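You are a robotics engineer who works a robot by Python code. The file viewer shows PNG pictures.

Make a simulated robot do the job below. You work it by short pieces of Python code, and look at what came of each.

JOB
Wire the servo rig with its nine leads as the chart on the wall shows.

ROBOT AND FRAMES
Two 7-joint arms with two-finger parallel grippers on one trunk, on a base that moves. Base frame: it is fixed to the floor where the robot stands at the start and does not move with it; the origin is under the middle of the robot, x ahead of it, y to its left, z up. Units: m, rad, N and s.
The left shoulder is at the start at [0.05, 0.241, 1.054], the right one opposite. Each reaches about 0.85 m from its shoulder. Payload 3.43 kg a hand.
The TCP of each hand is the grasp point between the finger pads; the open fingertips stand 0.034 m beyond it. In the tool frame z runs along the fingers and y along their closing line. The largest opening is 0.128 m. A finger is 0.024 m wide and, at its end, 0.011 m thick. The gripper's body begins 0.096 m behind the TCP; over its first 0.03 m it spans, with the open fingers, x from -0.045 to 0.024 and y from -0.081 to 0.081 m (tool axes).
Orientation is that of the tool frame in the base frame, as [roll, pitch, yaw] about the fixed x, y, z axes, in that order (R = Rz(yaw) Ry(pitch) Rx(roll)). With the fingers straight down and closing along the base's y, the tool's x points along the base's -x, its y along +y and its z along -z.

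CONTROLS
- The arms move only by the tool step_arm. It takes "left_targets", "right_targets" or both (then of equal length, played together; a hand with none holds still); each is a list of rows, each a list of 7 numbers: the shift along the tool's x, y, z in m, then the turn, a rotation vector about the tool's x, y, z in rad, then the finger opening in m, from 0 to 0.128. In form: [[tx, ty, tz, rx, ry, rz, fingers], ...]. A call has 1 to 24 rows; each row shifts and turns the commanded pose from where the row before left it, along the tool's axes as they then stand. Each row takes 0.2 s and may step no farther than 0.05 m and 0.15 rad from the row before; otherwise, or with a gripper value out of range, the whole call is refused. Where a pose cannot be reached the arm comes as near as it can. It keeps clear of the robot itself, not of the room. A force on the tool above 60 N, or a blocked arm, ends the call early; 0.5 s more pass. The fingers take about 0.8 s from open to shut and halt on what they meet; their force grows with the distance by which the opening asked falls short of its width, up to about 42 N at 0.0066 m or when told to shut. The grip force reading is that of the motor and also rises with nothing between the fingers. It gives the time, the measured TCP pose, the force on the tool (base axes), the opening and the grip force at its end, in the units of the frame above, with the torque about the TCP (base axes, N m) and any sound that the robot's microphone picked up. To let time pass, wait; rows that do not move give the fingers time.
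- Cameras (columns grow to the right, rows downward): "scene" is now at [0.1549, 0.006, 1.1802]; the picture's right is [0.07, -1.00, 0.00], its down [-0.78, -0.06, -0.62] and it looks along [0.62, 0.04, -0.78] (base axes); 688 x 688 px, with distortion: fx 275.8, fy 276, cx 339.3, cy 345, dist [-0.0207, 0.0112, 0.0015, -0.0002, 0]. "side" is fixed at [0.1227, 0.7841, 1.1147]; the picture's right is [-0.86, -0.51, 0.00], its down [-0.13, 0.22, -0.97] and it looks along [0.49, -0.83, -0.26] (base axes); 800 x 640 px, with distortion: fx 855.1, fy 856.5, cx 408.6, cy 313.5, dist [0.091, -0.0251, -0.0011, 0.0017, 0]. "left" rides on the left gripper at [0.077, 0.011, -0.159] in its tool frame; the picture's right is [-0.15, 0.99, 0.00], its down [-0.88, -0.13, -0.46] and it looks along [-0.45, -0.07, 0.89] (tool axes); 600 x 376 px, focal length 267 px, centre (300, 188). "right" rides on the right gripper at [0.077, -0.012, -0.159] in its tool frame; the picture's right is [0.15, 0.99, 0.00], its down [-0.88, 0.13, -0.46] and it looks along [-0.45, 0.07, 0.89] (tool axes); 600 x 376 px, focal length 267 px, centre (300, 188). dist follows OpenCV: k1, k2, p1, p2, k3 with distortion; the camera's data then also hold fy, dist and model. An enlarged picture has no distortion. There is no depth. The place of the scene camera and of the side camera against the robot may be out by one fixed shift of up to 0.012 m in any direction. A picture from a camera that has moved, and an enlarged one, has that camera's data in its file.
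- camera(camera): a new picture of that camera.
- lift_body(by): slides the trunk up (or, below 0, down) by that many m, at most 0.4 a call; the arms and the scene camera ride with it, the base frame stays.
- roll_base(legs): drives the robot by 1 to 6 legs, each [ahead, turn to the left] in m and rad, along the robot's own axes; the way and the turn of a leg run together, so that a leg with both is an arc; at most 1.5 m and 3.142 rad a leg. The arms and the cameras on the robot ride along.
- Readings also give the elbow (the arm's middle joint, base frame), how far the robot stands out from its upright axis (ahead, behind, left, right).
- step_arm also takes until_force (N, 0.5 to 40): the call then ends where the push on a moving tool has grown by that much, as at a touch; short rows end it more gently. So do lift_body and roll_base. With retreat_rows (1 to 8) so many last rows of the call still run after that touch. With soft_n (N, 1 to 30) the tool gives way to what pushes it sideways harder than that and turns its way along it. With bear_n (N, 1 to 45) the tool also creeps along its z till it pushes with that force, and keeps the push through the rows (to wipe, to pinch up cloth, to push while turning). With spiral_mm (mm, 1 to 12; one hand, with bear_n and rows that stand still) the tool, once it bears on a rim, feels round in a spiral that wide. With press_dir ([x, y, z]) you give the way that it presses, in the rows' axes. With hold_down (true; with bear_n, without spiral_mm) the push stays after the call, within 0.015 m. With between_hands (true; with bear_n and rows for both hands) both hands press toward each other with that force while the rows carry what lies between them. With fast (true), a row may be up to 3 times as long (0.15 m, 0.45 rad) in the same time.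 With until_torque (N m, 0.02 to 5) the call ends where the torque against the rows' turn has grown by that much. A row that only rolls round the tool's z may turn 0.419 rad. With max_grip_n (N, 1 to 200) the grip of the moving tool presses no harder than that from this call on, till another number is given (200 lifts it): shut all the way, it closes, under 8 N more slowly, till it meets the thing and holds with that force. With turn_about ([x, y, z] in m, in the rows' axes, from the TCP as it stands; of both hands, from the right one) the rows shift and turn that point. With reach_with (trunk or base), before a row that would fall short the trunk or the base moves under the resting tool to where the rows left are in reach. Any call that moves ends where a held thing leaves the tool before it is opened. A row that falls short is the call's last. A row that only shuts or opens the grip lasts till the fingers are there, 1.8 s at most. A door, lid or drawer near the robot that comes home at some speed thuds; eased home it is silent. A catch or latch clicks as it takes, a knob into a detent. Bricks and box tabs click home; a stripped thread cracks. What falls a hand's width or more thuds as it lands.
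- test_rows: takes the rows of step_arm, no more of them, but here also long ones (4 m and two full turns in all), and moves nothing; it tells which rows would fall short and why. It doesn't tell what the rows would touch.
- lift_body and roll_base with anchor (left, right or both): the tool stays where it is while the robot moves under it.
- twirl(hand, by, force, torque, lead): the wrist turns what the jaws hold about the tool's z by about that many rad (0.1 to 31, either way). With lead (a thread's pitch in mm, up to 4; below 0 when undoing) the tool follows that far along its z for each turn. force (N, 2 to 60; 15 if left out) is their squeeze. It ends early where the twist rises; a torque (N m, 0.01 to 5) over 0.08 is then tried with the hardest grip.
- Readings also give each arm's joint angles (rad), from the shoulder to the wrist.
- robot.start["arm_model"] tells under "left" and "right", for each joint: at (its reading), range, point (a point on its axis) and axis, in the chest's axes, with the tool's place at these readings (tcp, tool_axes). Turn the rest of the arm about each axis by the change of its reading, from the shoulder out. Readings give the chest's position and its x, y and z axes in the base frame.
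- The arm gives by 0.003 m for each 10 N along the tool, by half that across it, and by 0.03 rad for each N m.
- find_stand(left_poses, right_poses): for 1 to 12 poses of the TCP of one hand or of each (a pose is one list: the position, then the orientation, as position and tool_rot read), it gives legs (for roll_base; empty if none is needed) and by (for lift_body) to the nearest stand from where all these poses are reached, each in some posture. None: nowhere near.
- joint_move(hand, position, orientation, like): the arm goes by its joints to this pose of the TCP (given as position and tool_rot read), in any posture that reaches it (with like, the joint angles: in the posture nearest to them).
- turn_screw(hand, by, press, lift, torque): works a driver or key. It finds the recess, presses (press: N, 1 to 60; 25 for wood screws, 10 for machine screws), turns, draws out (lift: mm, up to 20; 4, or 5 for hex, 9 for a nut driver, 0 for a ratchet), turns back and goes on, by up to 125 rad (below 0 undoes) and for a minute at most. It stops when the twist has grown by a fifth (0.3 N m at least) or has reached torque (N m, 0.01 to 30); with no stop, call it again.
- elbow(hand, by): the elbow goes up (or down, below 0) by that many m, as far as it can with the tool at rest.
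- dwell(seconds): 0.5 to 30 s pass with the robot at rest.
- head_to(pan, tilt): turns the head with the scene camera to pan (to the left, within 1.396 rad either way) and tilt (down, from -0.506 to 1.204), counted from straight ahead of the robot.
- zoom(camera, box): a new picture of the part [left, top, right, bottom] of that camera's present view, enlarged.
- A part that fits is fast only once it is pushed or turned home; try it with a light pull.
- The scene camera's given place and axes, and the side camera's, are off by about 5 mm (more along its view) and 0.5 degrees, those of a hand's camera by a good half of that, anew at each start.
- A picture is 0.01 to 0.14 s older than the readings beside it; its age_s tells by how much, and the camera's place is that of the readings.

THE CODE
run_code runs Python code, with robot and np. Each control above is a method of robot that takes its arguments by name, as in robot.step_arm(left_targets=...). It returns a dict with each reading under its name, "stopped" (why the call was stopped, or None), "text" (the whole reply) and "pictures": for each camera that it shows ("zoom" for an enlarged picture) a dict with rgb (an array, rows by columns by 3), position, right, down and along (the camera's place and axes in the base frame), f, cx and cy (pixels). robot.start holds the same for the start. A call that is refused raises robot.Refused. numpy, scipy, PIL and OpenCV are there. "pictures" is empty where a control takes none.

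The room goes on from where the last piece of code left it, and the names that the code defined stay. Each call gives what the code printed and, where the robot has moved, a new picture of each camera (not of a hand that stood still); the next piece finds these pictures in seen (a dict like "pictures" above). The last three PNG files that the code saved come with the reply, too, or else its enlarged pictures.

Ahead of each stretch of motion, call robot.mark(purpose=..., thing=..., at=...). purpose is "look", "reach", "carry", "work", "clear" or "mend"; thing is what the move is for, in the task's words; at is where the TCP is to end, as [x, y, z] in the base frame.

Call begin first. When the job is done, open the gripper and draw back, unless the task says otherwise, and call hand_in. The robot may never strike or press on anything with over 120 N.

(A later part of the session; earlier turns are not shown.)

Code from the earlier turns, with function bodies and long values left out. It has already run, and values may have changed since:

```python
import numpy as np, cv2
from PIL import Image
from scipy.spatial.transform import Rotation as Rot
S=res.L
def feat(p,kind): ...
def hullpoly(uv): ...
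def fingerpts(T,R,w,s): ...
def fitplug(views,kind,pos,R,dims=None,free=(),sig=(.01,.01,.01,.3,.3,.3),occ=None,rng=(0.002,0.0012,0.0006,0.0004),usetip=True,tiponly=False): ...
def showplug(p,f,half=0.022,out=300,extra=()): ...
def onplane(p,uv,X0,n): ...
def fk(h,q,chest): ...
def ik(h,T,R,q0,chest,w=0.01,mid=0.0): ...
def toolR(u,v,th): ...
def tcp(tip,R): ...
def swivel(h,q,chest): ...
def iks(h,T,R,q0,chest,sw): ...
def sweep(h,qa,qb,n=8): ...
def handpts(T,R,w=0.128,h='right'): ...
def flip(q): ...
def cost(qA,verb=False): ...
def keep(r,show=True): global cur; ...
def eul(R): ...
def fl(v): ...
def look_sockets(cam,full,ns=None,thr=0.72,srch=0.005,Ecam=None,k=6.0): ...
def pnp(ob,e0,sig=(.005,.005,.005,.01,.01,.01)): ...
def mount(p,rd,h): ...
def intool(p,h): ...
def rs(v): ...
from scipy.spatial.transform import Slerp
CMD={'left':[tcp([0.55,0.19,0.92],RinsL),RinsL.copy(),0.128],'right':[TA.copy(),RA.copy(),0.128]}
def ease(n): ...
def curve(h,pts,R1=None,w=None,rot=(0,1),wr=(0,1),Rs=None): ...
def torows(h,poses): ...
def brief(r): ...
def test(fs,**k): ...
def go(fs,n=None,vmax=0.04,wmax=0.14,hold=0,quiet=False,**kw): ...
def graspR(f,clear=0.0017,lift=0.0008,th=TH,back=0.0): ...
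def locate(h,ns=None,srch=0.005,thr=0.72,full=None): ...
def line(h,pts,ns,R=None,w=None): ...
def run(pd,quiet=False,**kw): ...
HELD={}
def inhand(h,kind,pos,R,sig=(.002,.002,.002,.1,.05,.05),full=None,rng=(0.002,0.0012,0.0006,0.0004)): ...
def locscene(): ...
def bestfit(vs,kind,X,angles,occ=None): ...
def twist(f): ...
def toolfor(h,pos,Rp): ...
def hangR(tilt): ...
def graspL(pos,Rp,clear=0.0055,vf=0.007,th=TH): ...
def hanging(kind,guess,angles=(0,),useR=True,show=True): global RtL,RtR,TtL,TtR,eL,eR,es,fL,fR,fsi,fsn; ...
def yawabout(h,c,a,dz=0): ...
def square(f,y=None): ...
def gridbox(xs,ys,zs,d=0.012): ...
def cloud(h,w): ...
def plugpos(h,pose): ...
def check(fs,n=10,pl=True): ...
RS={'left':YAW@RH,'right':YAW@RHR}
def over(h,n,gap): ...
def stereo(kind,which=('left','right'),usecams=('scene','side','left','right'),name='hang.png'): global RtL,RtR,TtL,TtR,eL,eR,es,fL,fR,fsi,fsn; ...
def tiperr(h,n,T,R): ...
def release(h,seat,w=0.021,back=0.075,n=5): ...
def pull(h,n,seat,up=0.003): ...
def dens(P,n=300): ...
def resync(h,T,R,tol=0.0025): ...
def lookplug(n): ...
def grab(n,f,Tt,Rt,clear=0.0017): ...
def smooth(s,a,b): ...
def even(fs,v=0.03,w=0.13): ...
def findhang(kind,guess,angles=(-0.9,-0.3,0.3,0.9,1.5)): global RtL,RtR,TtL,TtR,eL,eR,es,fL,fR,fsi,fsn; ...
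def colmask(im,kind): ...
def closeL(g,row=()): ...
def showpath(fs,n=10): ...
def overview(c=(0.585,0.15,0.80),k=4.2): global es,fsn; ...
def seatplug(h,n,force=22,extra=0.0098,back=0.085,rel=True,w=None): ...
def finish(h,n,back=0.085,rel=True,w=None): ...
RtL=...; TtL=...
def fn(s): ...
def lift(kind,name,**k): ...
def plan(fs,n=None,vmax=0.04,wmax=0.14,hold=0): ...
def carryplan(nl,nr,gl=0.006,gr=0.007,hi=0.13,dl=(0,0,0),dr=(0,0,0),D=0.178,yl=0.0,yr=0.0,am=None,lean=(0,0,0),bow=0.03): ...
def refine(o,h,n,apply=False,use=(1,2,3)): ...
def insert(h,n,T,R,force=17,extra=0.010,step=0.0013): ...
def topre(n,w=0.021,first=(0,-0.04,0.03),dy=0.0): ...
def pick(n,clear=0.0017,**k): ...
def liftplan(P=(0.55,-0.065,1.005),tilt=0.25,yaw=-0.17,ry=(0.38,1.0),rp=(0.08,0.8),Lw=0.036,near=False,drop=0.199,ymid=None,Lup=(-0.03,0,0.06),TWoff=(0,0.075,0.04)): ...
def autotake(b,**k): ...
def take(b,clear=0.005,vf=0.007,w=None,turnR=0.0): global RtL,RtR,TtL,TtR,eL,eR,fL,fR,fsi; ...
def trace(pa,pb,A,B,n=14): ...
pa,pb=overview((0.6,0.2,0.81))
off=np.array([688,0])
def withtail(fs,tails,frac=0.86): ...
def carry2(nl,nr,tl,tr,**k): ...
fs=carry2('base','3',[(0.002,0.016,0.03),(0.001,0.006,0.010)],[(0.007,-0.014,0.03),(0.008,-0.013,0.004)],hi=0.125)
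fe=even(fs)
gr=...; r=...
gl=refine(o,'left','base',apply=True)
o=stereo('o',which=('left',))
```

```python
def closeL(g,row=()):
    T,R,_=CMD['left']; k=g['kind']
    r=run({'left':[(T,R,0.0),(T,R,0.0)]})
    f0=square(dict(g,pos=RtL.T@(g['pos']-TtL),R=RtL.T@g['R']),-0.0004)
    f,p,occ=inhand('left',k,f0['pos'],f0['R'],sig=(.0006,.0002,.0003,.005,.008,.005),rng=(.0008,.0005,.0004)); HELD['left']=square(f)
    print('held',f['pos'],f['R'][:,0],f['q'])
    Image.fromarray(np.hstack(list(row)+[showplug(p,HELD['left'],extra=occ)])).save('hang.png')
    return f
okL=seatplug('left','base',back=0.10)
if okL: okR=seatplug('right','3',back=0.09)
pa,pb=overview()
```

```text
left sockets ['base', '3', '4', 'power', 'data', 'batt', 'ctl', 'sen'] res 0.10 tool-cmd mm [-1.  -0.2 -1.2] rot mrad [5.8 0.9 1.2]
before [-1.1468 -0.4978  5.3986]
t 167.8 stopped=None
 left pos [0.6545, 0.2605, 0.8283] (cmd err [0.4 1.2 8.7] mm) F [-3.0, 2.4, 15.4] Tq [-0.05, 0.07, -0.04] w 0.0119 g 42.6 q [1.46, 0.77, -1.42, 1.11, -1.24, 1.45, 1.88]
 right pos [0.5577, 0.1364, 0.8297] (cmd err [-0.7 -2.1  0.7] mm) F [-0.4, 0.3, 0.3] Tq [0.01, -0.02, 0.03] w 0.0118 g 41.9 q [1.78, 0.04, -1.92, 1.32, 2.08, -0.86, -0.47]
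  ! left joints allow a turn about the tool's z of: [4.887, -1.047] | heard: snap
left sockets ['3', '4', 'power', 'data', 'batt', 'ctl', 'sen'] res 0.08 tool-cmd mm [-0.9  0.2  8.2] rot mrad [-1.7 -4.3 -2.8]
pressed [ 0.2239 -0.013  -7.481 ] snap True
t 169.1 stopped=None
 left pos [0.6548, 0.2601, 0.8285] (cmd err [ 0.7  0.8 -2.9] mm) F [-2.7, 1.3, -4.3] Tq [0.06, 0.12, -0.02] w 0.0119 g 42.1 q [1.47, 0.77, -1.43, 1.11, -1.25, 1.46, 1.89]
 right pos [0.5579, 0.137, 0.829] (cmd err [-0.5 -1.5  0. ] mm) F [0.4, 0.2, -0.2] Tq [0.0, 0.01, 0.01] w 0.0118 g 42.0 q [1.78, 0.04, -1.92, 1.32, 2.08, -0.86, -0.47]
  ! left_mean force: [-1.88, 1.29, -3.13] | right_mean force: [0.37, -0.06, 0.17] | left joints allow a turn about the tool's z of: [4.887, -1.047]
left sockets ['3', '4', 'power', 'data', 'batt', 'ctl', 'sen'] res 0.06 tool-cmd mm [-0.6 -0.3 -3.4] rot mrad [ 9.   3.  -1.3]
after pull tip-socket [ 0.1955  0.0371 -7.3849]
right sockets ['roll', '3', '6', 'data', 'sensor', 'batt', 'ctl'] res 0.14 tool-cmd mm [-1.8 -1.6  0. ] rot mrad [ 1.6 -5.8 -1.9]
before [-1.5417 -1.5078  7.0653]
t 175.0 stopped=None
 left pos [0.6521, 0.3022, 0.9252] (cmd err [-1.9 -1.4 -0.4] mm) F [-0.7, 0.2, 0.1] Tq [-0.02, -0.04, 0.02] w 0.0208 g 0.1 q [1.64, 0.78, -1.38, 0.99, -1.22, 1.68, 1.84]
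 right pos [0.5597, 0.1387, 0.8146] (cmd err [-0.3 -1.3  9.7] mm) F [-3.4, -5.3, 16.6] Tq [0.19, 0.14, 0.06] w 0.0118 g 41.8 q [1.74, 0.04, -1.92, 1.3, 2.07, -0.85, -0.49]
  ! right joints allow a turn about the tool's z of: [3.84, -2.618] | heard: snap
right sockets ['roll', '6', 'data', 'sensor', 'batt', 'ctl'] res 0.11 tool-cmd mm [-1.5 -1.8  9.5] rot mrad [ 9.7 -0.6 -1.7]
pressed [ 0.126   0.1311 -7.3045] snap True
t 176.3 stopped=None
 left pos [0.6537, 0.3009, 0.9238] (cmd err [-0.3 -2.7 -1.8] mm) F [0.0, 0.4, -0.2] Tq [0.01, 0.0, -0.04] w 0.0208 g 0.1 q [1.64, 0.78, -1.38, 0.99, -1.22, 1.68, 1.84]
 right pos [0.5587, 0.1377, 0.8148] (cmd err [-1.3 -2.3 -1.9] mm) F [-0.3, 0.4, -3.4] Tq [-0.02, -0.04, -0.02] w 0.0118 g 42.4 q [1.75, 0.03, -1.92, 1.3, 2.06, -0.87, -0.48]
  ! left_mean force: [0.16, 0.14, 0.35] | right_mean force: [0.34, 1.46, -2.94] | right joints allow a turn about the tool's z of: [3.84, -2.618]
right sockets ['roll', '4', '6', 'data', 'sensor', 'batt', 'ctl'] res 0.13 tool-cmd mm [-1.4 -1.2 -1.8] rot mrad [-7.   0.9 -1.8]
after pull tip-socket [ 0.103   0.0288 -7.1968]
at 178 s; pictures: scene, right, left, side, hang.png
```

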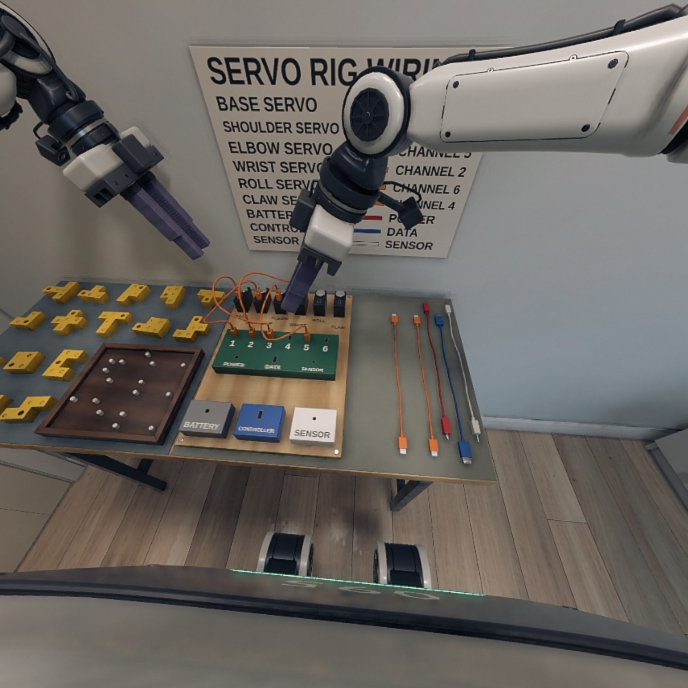

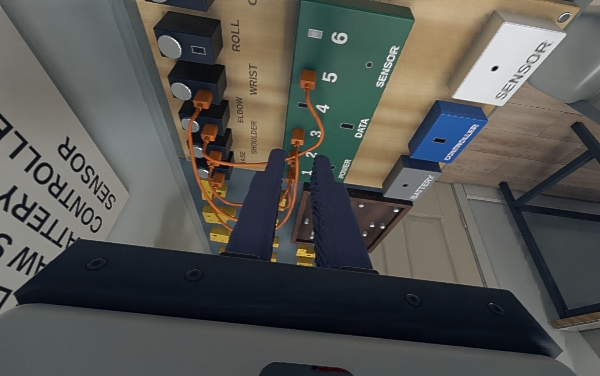

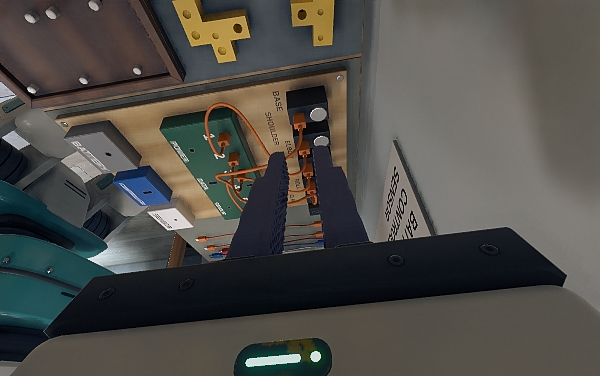

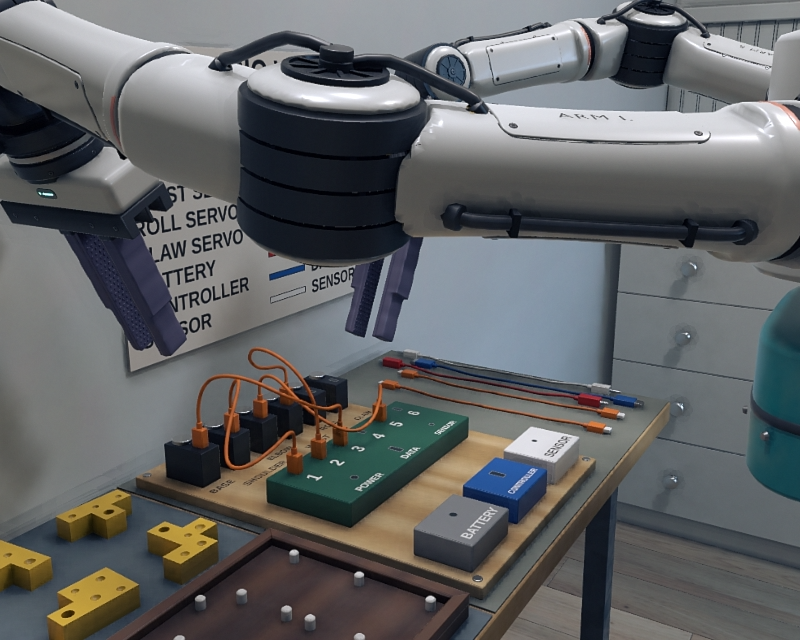

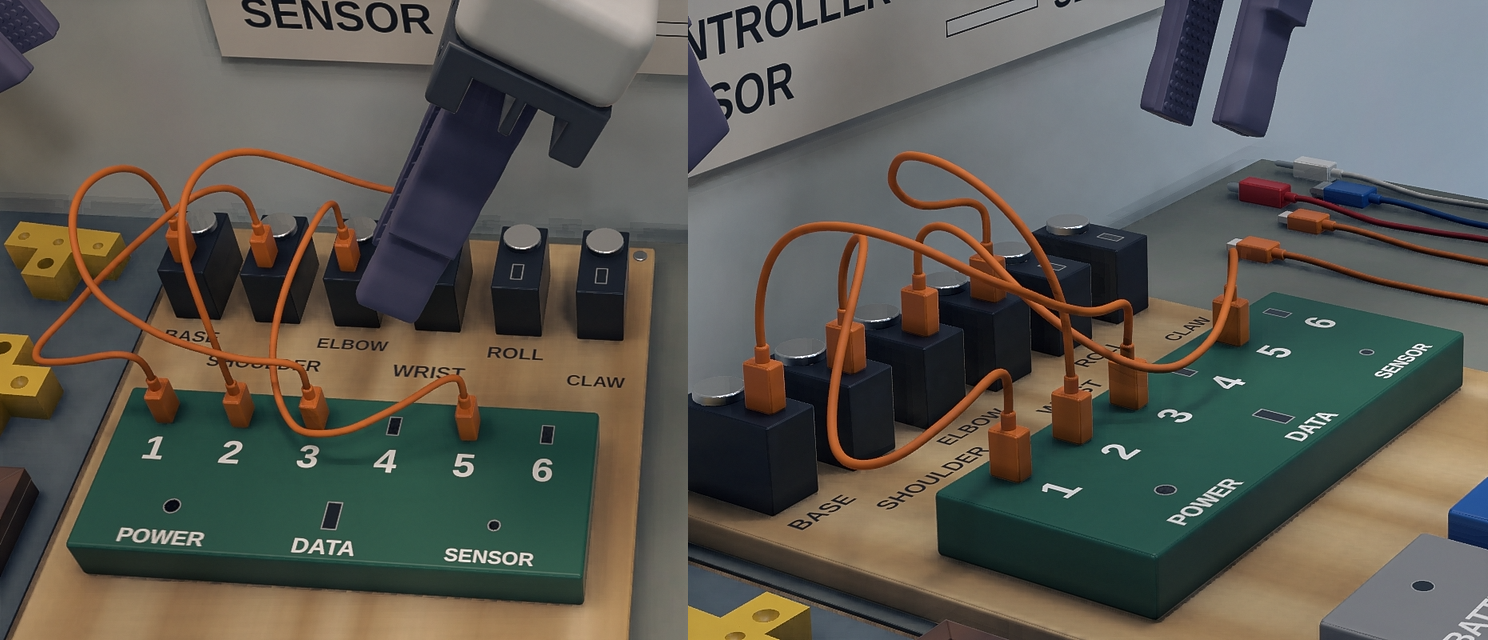

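```python
g=pick('o4',first=(0,-0.08,0.02))
b=lift('o','fifth orange lead',Lup=(-0.05,0,0.05)) if g is not None else None
```

```text
s, hand gap, xmax, zminL, zminR, plug distance
[[0.    0.1   0.2   0.3   0.4   0.5   0.6   0.7   0.8   0.9   1.   ]
 [0.161 0.191 0.223 0.254 0.264 0.268 0.276 0.289 0.298 0.3   0.301]
 [0.728 0.728 0.728 0.728 0.728 0.728 0.728 0.728 0.728 0.728 0.728]
 [0.89  0.89  0.89  0.89  0.89  0.89  0.89  0.89  0.89  0.89  0.89 ]
 [0.865 0.868 0.866 0.861 0.849 0.835 0.82  0.806 0.793 0.775 0.761]]
19 rows: every row is in reach
t 182.6 stopped=None
 left pos [0.6534, 0.3005, 0.9237] (cmd err [-0.6 -3.1 -1.9] mm) F [-0.8, -0.4, 0.0] Tq [0.0, -0.01, -0.01] w 0.0208 g 0.0 q [1.63, 0.78, -1.38, 0.99, -1.22, 1.68, 1.84]
 right pos [0.614, -0.083, 0.7881] (cmd err [-1.1 -2.5  0.8] mm) F [-0.2, -0.1, 0.2] Tq [0.0, -0.02, -0.02] w 0.0207 g 0.0 q [1.74, 0.26, -2.32, 2.03, 0.31, -1.4, -0.87]
  ! right joints allow a turn about the tool's z of: [5.585, -2.443]
right sockets ['roll', 'claw', '6'] res 0.01 tool-cmd mm [-1.6 -2.5  0.8] rot mrad [-3.5 -2.4  2.4]
plug [ 0.6604 -0.0804  0.7448] [ 0.9999  0.0077 -0.0069] (90, 0.03947052757637009) moved mm [-0.0906  0.0851  0.0717]
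t 185.4 stopped=None
 left pos [0.6535, 0.3008, 0.9237] (cmd err [-0.5 -2.8 -1.9] mm) F [0.1, -0.5, 0.4] Tq [0.03, 0.02, -0.05] w 0.0208 g 0.0 q [1.64, 0.78, -1.38, 0.99, -1.22, 1.68, 1.84]
 right pos [0.623, -0.0798, 0.767] (cmd err [-1.6 -1.6  0.6] mm) F [0.1, -0.1, 0.4] Tq [-0.03, -0.01, 0.04] w 0.0119 g 42.1 q [1.62, 0.32, -2.24, 1.96, 0.24, -1.4, -0.96]
  ! left_mean force: [0.07, 0.14, -0.18] | right_mean force: [-0.27, 0.1, 0.13] | right joints allow a turn about the tool's z of: [5.585, -2.269]
right sockets ['roll', 'claw'] res 0.01 tool-cmd mm [-1.6 -2.8  0.3] rot mrad [-3.3 -1.8 -3.3]
held [-0.0018 -0.0001  0.0433] [ 0.461  -0.0008  0.8874] (34, 0.018522299415307714)
s, hand gap, xmax, zminL, zminR, plug distance
[[0.    0.1   0.2   0.3   0.4   0.5   0.6   0.7   0.8   0.9   1.   ]
 [0.3   0.296 0.296 0.303 0.302 0.278 0.243 0.225 0.194 0.159 0.13 ]
 [0.728 0.728 0.728 0.728 0.713 0.692 0.672 0.67  0.649 0.626 0.624]
 [0.89  0.89  0.89  0.89  0.902 0.913 0.915 0.906 0.889 0.868 0.851]
 [0.74  0.776 0.815 0.853 0.89  0.924 0.954 0.977 0.993 1.006 1.011]]
max turn 0.13269208729372184
24 rows: every row is in reach
t 190.7 stopped=None
 left pos [0.5495, 0.068, 0.8853] (cmd err [-0.5 -0.4 -1.9] mm) F [-0.1, -0.9, -0.5] Tq [-0.02, 0.01, -0.02] w 0.0358 g 0.0 q [1.56, 0.69, -1.44, 1.72, -1.31, 1.28, 2.58]
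 right pos [0.5461, -0.0778, 1.0483] (cmd err [-1.8 -0.9  1.6] mm) F [0.0, -0.2, 0.2] Tq [-0.03, 0.0, -0.01] w 0.0119 g 42.0 q [2.22, 0.48, -1.78, 1.48, 2.22, -1.51, -0.41]
  ! left joints allow a turn about the tool's z of: [5.585, -0.349] | right joints allow a turn about the tool's z of: [3.84, -2.618]
left sockets ['roll', 'claw', '4', '6', 'sensor', 'ctl', 'sen'] res 0.06 tool-cmd mm [-0.5 -0.6 -1.8] rot mrad [ 1.2 -3.3 -3.2]
right sockets ['roll', 'claw', '6', 'sensor', 'batt', 'ctl', 'sen'] res 0.02 tool-cmd mm [-2.2 -0.9  0.6] rot mrad [-4.9 -1.2 -2.1]
blob [ 0.5431 -0.0257  0.8133] 3.970926523208618
hanging [ 0.543  -0.0258  0.8047] [-0.0287 -0.0347 -0.999 ] twist 97.6 (319, 0.07594320156452897)
at 193 s; pictures: scene, right, left, side, hang.png
```

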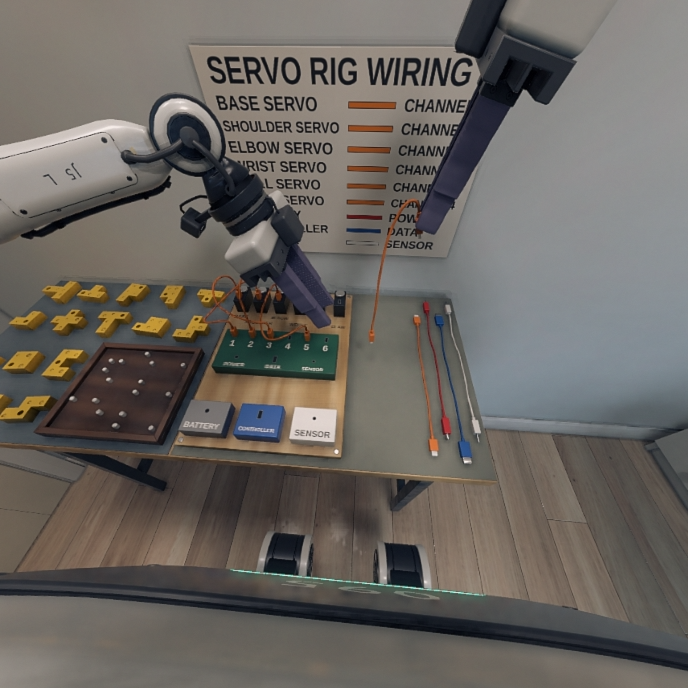

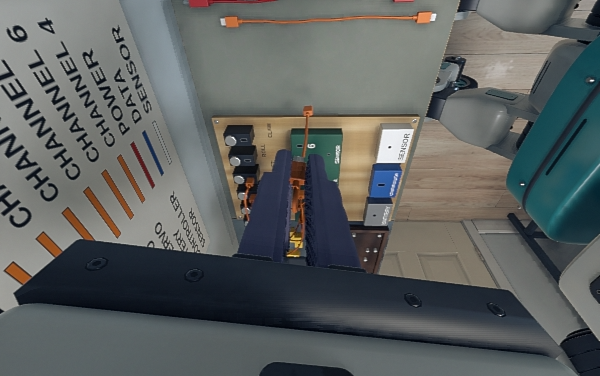

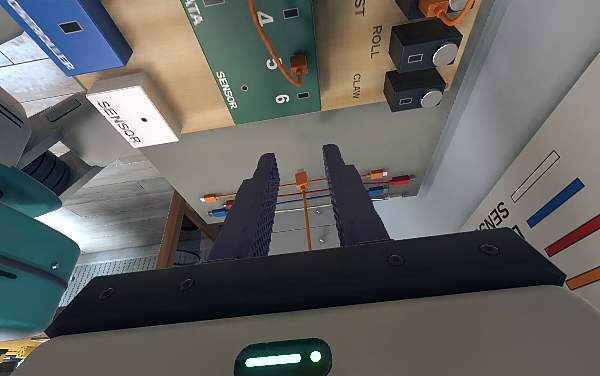

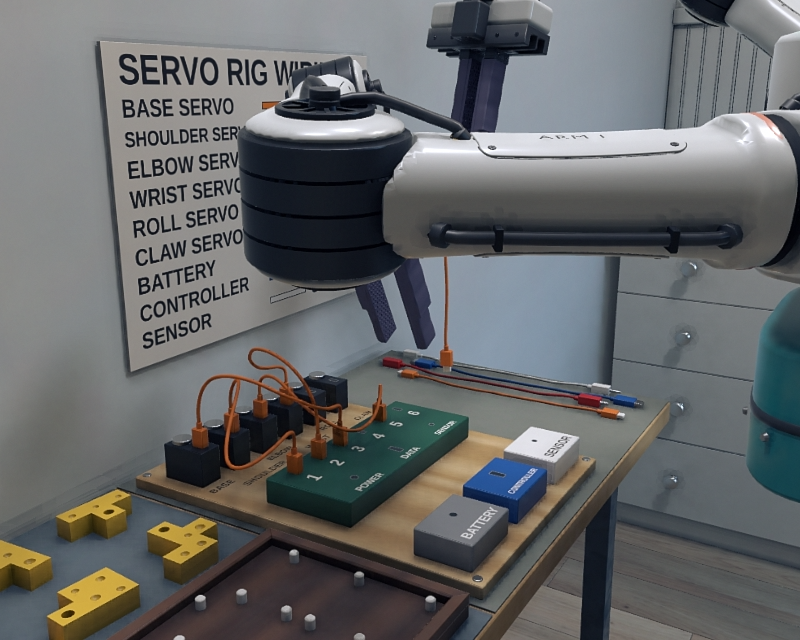

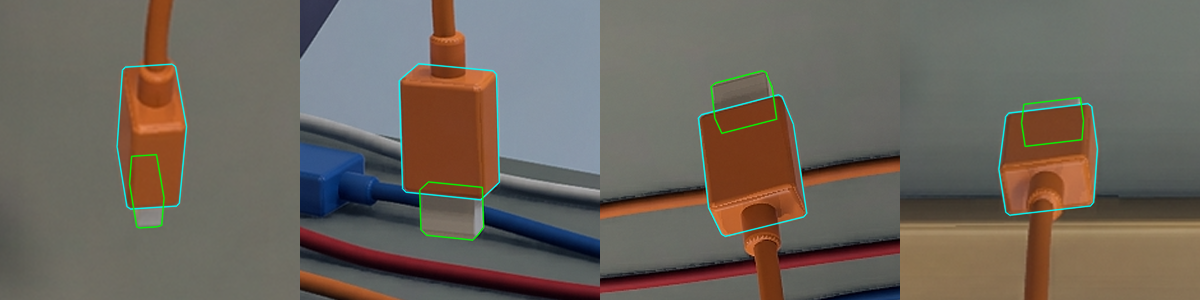

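```python
f=take(b)
if f is not None:
    fs=carry2('6','roll',[(0.0,0.0,0.012),(0,0,0.006)],[(0.0,-0.012,0.02),(0,-0.003,0.008)],hi=0.055,am=np.radians(-62),bow=-0.01,D=0.165)
    check(fs,n=14); showpath(fs,14); fe=even(fs); r=test(fe,vmax=0.03)
```

```text
left sockets ['claw', '6', 'sen'] res 0.04 tool-cmd mm [ 0.  -1.  -1.9] rot mrad [ 8.8 -0.1 -4.5]
right sockets ['roll', 'claw', 'batt', 'ctl', 'sen'] res 0.03 tool-cmd mm [-2.3 -0.8  0.6] rot mrad [-5.1 -1.5 -1.9]
in tool [0.009  0.0006 0.0424] off mm [0.8006 0.5905 0.6663] twist 98.1 (241, 0.06134315509905118)
t 195.4 stopped=None
 left pos [0.542, -0.0127, 0.8463] (cmd err [ 0.2  0.2 -1.8] mm) F [0.0, -0.1, -0.7] Tq [-0.01, 0.0, 0.04] w 0.0120 g 42.1 q [1.53, 0.5, -1.52, 1.74, -1.5, 1.14, 2.91]
 right pos [0.5463, -0.0781, 1.0483] (cmd err [-1.6 -1.2  1.6] mm) F [0.6, -0.4, 0.2] Tq [-0.03, 0.0, 0.02] w 0.0119 g 42.6 q [2.22, 0.48, -1.78, 1.48, 2.22, -1.51, -0.41]
  ! left_mean force: [-0.18, 0.09, 0.26] | right_mean force: [0.23, 0.2, -0.2] | left joints allow a turn about the tool's z of: [5.934, 0.0]
held [ 0.0089 -0.0004  0.0423] [ 0.4366 -0.0007  0.8997] (13, 0.0999934707877391)
s, hand gap, xmax, zminL, zminR, plug distance
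[[0.    0.071 0.143 0.214 0.286 0.357 0.429 0.5   0.571 0.643 0.714 0.786 0.857 0.929 1.   ]
 [0.069 0.08  0.092 0.108 0.125 0.133 0.132 0.131 0.119 0.095 0.074 0.06  0.044 0.036 0.032]
 [0.621 0.628 0.638 0.652 0.667 0.683 0.696 0.702 0.714 0.735 0.742 0.735 0.727 0.727 0.727]
 [0.812 0.838 0.853 0.86  0.861 0.86  0.857 0.852 0.847 0.84  0.832 0.821 0.809 0.802 0.796]
 [1.011 1.025 1.02  1.001 0.973 0.943 0.914 0.886 0.866 0.856 0.847 0.836 0.824 0.812 0.803]
 [0.203 0.197 0.188 0.178 0.17  0.165 0.165 0.165 0.156 0.14  0.121 0.104 0.097 0.098 0.098]]
[[ 0.543  0.544  0.545  0.546  0.547  0.549  0.551  0.553  0.555  0.557  0.558  0.558  0.559  0.559  0.559]
 [-0.025 -0.019 -0.012 -0.002  0.009  0.019  0.03   0.039  0.046  0.051  0.054  0.056  0.056  0.056  0.056]
 [ 0.807  0.832  0.847  0.854  0.855  0.854  0.851  0.846  0.841  0.834  0.825  0.815  0.803  0.796  0.79 ]
 [ 0.55   0.557  0.567  0.58   0.595  0.61   0.623  0.628  0.64   0.661  0.668  0.661  0.653  0.653  0.653]
 [-0.065 -0.078 -0.092 -0.102 -0.107 -0.107 -0.106 -0.103 -0.083 -0.04   0.009  0.047  0.068  0.076  0.081]
 [ 1.005  1.02   1.015  0.997  0.97   0.94   0.911  0.884  0.864  0.855  0.845  0.834  0.822  0.81   0.801]]
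17 rows: every row is in reach
at 195 s; pictures: scene, left, side, hang.png
```

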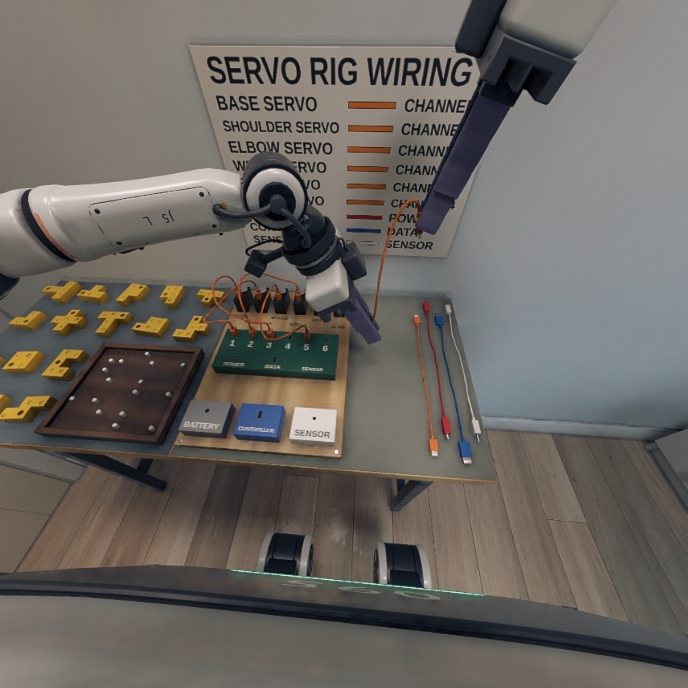

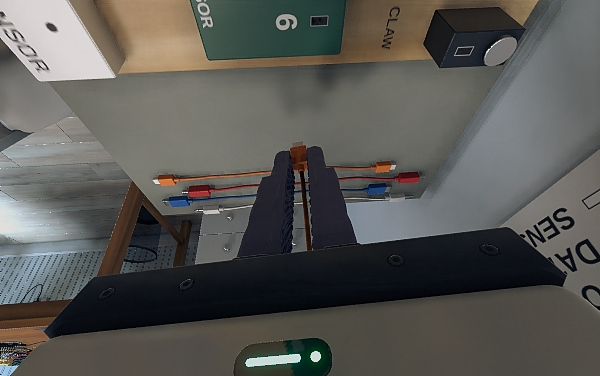

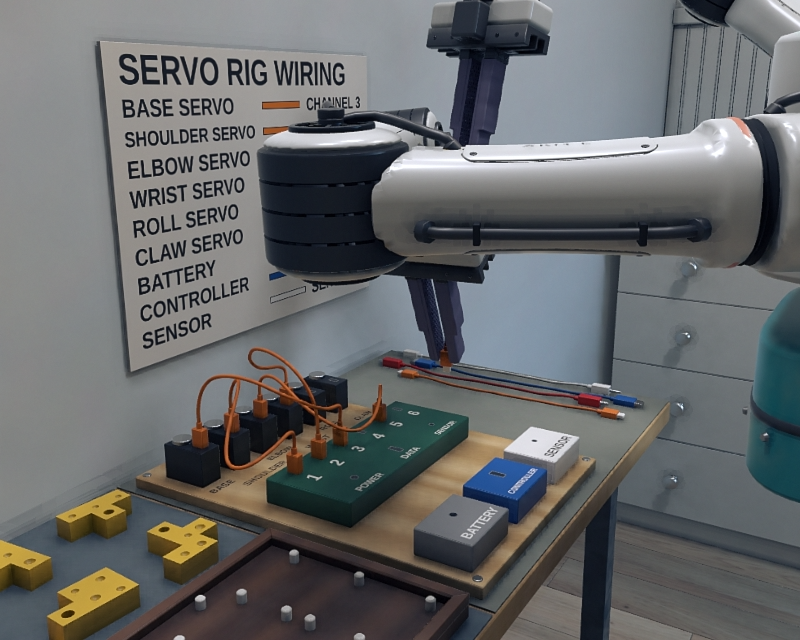

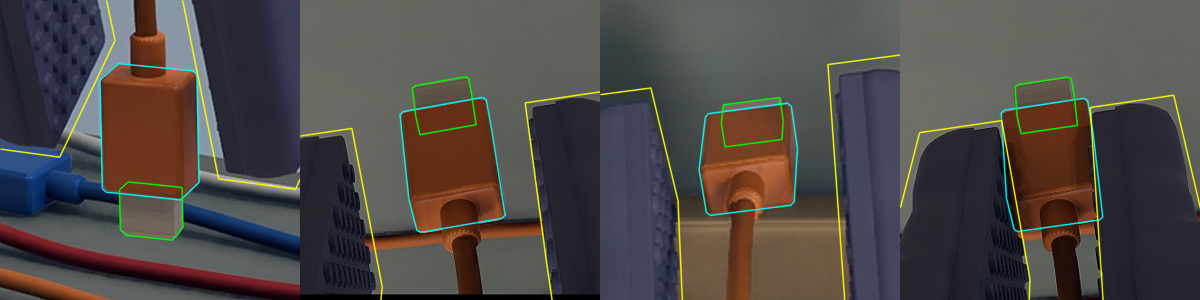

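```python
def bez(B,s):
    Q=np.array(B,float)
    while len(Q)>1: Q=Q[:-1]*(1-s)+Q[1:]*s
    return Q[0]
def carry3(nl,nr,cl,cr,gl=0.006,gr=0.007,yl=0.0,yr=0.0,rl=(0,.6),rr=(0,.6)):
    fs={}
    for h,n,c,g,y,ro in(('left',nl,cl,gl,yl,rl),('right',nr,cr,gr,yr,rr)):
        P=S[n]+[0,0,HELD[h]['d'][3]+g]; B=[plugpos(h,CMD[h])]+list(c)+[P]
        SLp=Slerp([0,1],Rot.from_matrix([CMD[h][1],Rot.from_euler('z',y).as_matrix()@RS[h]@HELD[h]['R'].T]))
        def f(s,B=B,SLp=SLp,h=h,ro=ro): R=SLp(smooth(s,*ro)).as_matrix(); return bez(B,s)-R@HELD[h]['pos'],R,0.0
        fs[h]=f
    return fs
def docarry(fs,name,nl,nr,dry=False):
    global o,gl,gr
    check(fs,n=12); showpath(fs,12); fe=even(fs); r=test(fe,vmax=0.03)
    xm=max((cloud(h,.013)@fs[h](s)[1].T+fs[h](s)[0])[:,0].max() for s in np.linspace(0,1,21) for h in fs)
    dm=max(np.linalg.norm(plugpos('left',fs['left'](s))-plugpos('right',fs['right'](s))) for s in np.linspace(0,1,21))
    d0=np.linalg.norm(plugpos('left',CMD['left'])-plugpos('right',CMD['right']))
    if dry or 'every row' not in r['text'] or xm>0.731 or dm>d0+0.003: print('not run',xm,dm); return False
    robot.mark(purpose='carry',thing=name,at=fl(fs['left'](1)[0]))
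    r=go(fe,vmax=0.03)
    o=stereo(HELD['left']['kind']); gl=refine(o,'left',nl); gr=refine(o,'right',nr); return True
fs=carry3('6','roll',[(0.545,-0.015,0.85),(0.555,0.045,0.85),(0.5585,0.056,0.82)],[(0.60,-0.10,0.99),(0.645,-0.10,0.87),(0.653,0.06,0.85),(0.653,0.0806,0.83)])
docarry(fs,'orange lead: roll servo to channel 6','6','roll')
```

```text
s, hand gap, xmax, zminL, zminR, plug distance
[[0.    0.083 0.167 0.25  0.333 0.417 0.5   0.583 0.667 0.75  0.833 0.917 1.   ]
 [0.069 0.074 0.078 0.086 0.084 0.071 0.058 0.051 0.051 0.05  0.039 0.033 0.032]
 [0.621 0.642 0.66  0.677 0.692 0.703 0.712 0.719 0.723 0.725 0.727 0.727 0.727]
 [0.812 0.825 0.834 0.841 0.844 0.844 0.842 0.838 0.832 0.824 0.816 0.806 0.796]
 [1.011 0.998 0.977 0.951 0.926 0.902 0.881 0.863 0.849 0.836 0.825 0.815 0.803]
 [0.203 0.184 0.165 0.146 0.13  0.116 0.106 0.099 0.096 0.096 0.097 0.098 0.098]]
[[ 0.543  0.544  0.545  0.547  0.549  0.551  0.553  0.555  0.556  0.557  0.558  0.558  0.559]
 [-0.025 -0.02  -0.012 -0.002  0.009  0.019  0.029  0.038  0.045  0.05   0.054  0.055  0.056]
 [ 0.807  0.819  0.829  0.835  0.838  0.838  0.836  0.832  0.826  0.818  0.81   0.8    0.79 ]
 [ 0.55   0.57   0.589  0.605  0.619  0.631  0.639  0.645  0.649  0.651  0.653  0.653  0.653]
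 [-0.065 -0.077 -0.08  -0.075 -0.061 -0.04  -0.015  0.011  0.036  0.057  0.071  0.079  0.081]
 [ 1.005  0.993  0.972  0.947  0.922  0.899  0.878  0.861  0.847  0.834  0.823  0.813  0.801]]
13 rows: every row is in reach
t 198.5 stopped=None
 left pos [0.5607, 0.0671, 0.8287] (cmd err [ 1.8  0.6 -3.4] mm) F [0.5, -0.2, -0.4] Tq [-0.03, 0.0, 0.04] w 0.0120 g 42.4 q [1.5, 0.65, -1.51, 1.68, -1.38, 1.22, 2.56]
 right pos [0.6525, 0.0585, 0.8392] (cmd err [-0.4 -0.5  0.5] mm) F [-0.4, 0.0, -0.2] Tq [-0.01, -0.02, -0.02] w 0.0119 g 41.8 q [1.68, 0.12, -1.8, 0.99, 2.12, -1.1, -0.83]
  ! left joints allow a turn about the tool's z of: [5.585, -0.524] | right joints allow a turn about the tool's z of: [4.014, -2.094]
left sockets ['roll', '4', '6', 'data', 'sensor', 'ctl', 'sen'] res 0.15 tool-cmd mm [ 0.8 -0.2 -1.2] rot mrad [4.  0.3 2.4]
right sockets ['roll', 'claw', '4', '6', 'sensor', 'batt', 'ctl'] res 0.08 tool-cmd mm [-1.7 -1.2  0.6] rot mrad [-4.4 -5.1 -2.5]
left tip-socket [0.8  0.01 4.71] multi-view shift mm [-0.28  0.13 -0.04] axis [-0.0056  0.0171 -0.9998] (105, 0.0550008685403802)
right tip-socket [-1.45 -1.4   7.46] multi-view shift mm [ 0.04 -0.07 -0.2 ] axis [ 0.0082 -0.0074 -0.9999] (147, 0.053447614280040114)
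at 198 s; pictures: scene, right, left, side, hang.png
```

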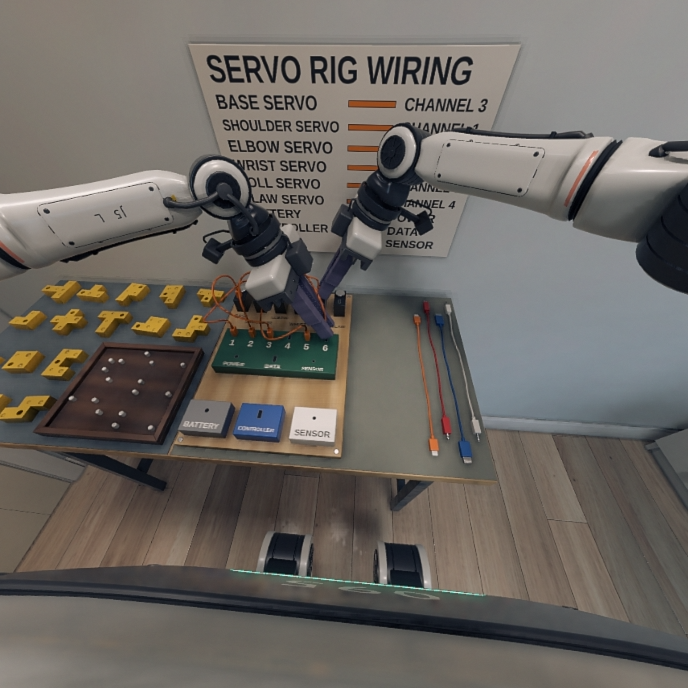

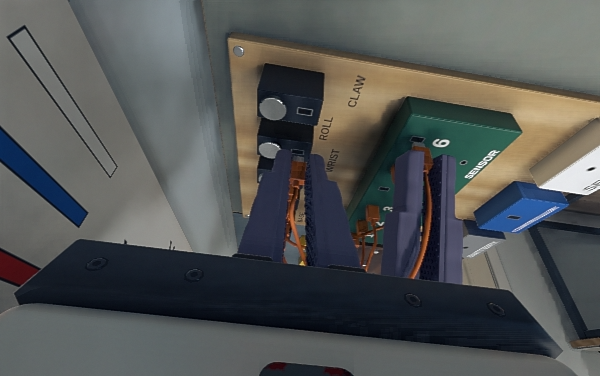

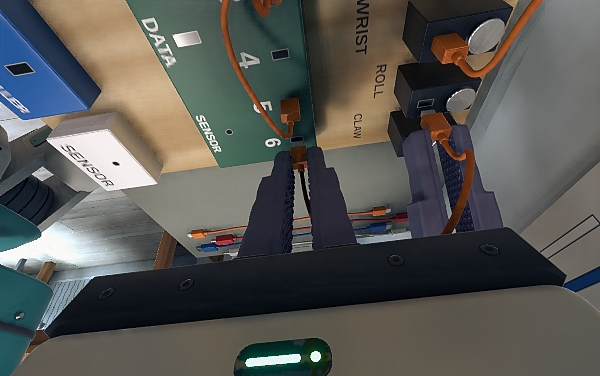

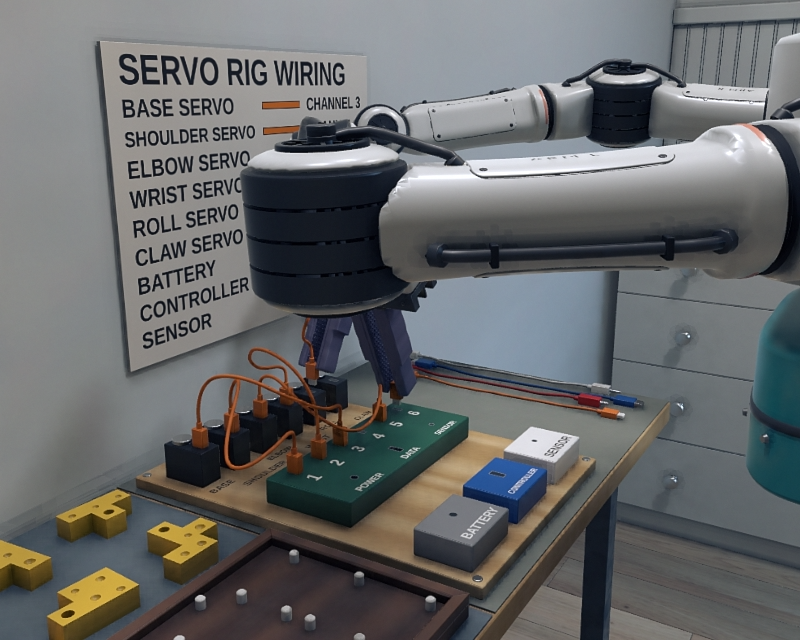

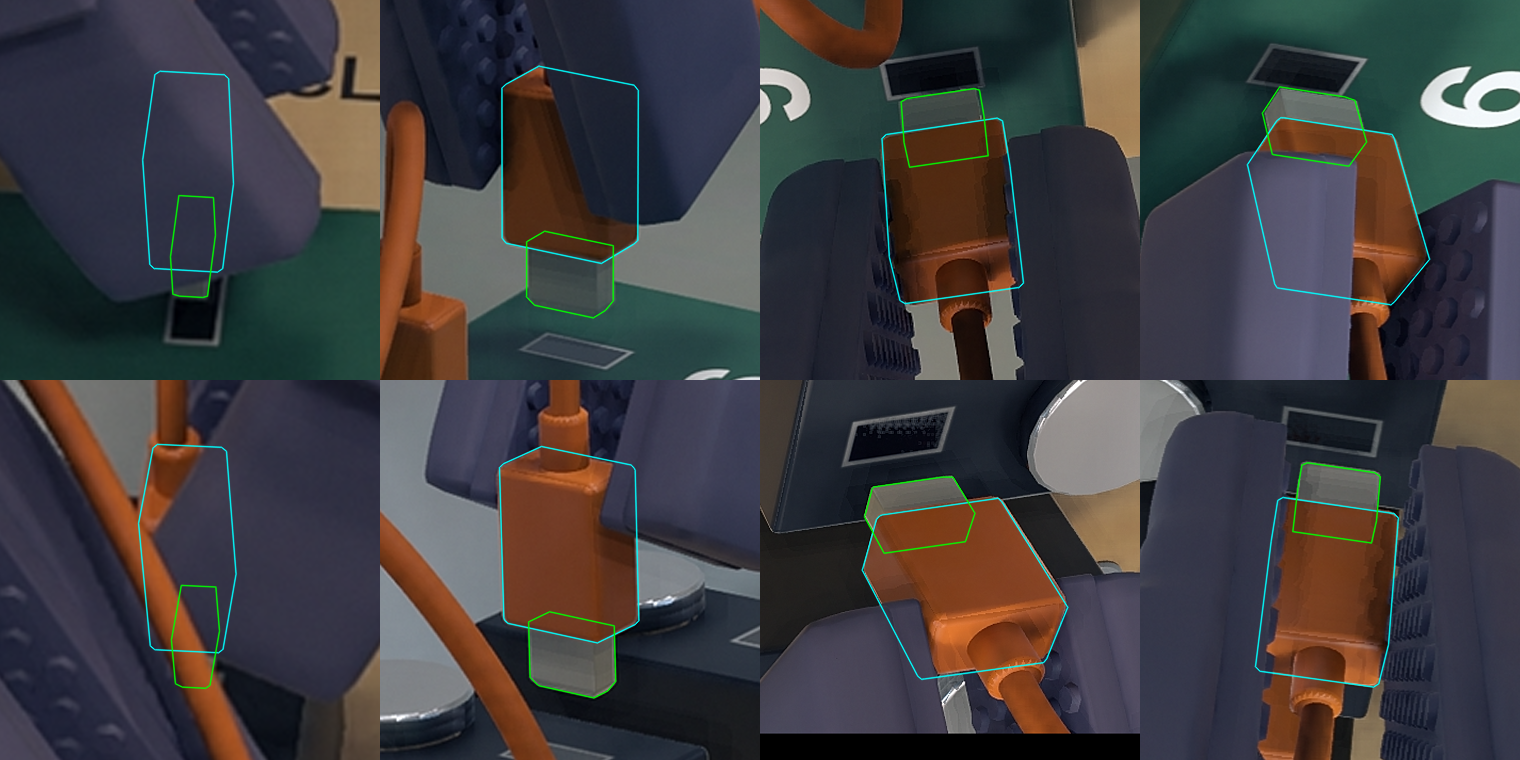

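```python
gl=refine(o,'left','6',apply=True)
okL=seatplug('left','6',back=0.14)
if okL: okR=seatplug('right','roll',back=0.11)
pa,pb=overview((0.59,0.11,0.82),4.0)
```

```text
left tip-socket [0.8  0.01 4.71] multi-view shift mm [-0.28  0.13 -0.04] axis [-0.0056  0.0171 -0.9998] (105, 0.0550008685403802)
left sockets ['roll', '4', '6', 'data', 'sensor', 'ctl', 'sen'] res 0.15 tool-cmd mm [ 0.8 -0.2 -1.2] rot mrad [4.  0.3 2.4]
before [0.5623 0.1427 4.6762]
t 202.3 stopped=None
 left pos [0.5592, 0.0677, 0.8183] (cmd err [0.9 0.5 8.1] mm) F [-0.7, 4.3, 18.0] Tq [-0.02, 0.0, 0.0] w 0.0116 g 41.8 q [1.47, 0.67, -1.51, 1.69, -1.4, 1.18, 2.53]
 right pos [0.6506, 0.0586, 0.8404] (cmd err [-2.3 -0.4  1.7] mm) F [-0.1, 0.9, 0.1] Tq [0.0, 0.01, -0.02] w 0.0119 g 42.3 q [1.68, 0.12, -1.8, 0.99, 2.12, -1.1, -0.83]
  ! left joints allow a turn about the tool's z of: [5.411, -0.524] | heard: snap
left sockets ['roll', '4', 'data', 'sensor', 'sen'] res 0.07 tool-cmd mm [ 0.4 -0.   8. ] rot mrad [-3.  -5.9  1.9]
pressed [-0.1243 -0.1655 -7.6289] snap True
t 203.6 stopped=None
 left pos [0.5594, 0.0674, 0.8186] (cmd err [ 1.1  0.2 -3.4] mm) F [1.4, 0.4, -2.2] Tq [0.05, -0.09, 0.02] w 0.0116 g 41.8 q [1.47, 0.67, -1.51, 1.69, -1.4, 1.19, 2.54]
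 right pos [0.6519, 0.0573, 0.8388] (cmd err [-1.  -1.7  0.1] mm) F [1.0, 0.3, -0.6] Tq [0.02, 0.0, -0.03] w 0.0119 g 41.5 q [1.68, 0.12, -1.8, 0.99, 2.12, -1.11, -0.83]
  ! left_mean force: [1.2, -0.5, -1.46] | right_mean force: [0.0, -0.05, 0.0] | left joints allow a turn about the tool's z of: [5.411, -0.524]
left sockets ['roll', '4', 'sensor', 'sen'] res 0.06 tool-cmd mm [ 0.5 -0.3 -3.6] rot mrad [ 4.3 -1.5  2.4]
after pull tip-socket [-0.1897 -0.1164 -7.5112]
right sockets ['roll', 'claw', '4', 'power', 'sensor', 'batt', 'ctl'] res 0.09 tool-cmd mm [-2.  -1.2  0.7] rot mrad [-4.8 -5.3 -2.5]
before [-1.7284 -1.4168  7.5572]
t 209.4 stopped=None
 left pos [0.5573, 0.13, 0.9486] (cmd err [-0.9 -0.4 -2.8] mm) F [0.0, 0.2, -0.2] Tq [-0.01, -0.01, 0.01] w 0.0206 g 0.0 q [1.66, 0.79, -1.37, 1.66, -1.2, 1.46, 2.48]
 right pos [0.6538, 0.0585, 0.824] (cmd err [-0.9 -1.9  9.8] mm) F [-2.7, -4.1, 16.3] Tq [0.25, 0.12, 0.11] w 0.0119 g 41.5 q [1.64, 0.12, -1.8, 0.97, 2.12, -1.07, -0.86]
  ! right joints allow a turn about the tool's z of: [4.014, -2.094] | heard: snap
right sockets ['claw', '4', 'power', 'sensor', 'batt', 'ctl'] res 0.10 tool-cmd mm [-1.9 -1.8 10.2] rot mrad [ 9.4 -8.6 -1.7]
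pressed [ 0.288   0.0453 -7.1882] snap True
t 210.7 stopped=None
 left pos [0.558, 0.1293, 0.9489] (cmd err [-0.2 -1.1 -2.5] mm) F [0.3, 0.1, -0.1] Tq [0.01, -0.01, -0.01] w 0.0206 g 0.0 q [1.66, 0.79, -1.37, 1.66, -1.19, 1.46, 2.48]
 right pos [0.6538, 0.0597, 0.8258] (cmd err [-0.9 -0.7 -0.2] mm) F [0.0, -0.2, -2.0] Tq [0.01, 0.0, 0.0] w 0.0119 g 41.6 q [1.64, 0.11, -1.8, 0.97, 2.11, -1.09, -0.84]
  ! left_mean force: [0.08, 0.1, -0.13] | right_mean force: [0.02, 0.45, -1.17] | right joints allow a turn about the tool's z of: [4.014, -2.094]
right sockets ['claw', '4', 'power', 'sensor', 'batt', 'ctl'] res 0.07 tool-cmd mm [-1.8 -1.2 -1.3] rot mrad [-5.6 -5.6 -2.3]
after pull tip-socket [ 0.2541 -0.0236 -7.1361]
at 213 s; pictures: scene, right, left, side, hang.png
```

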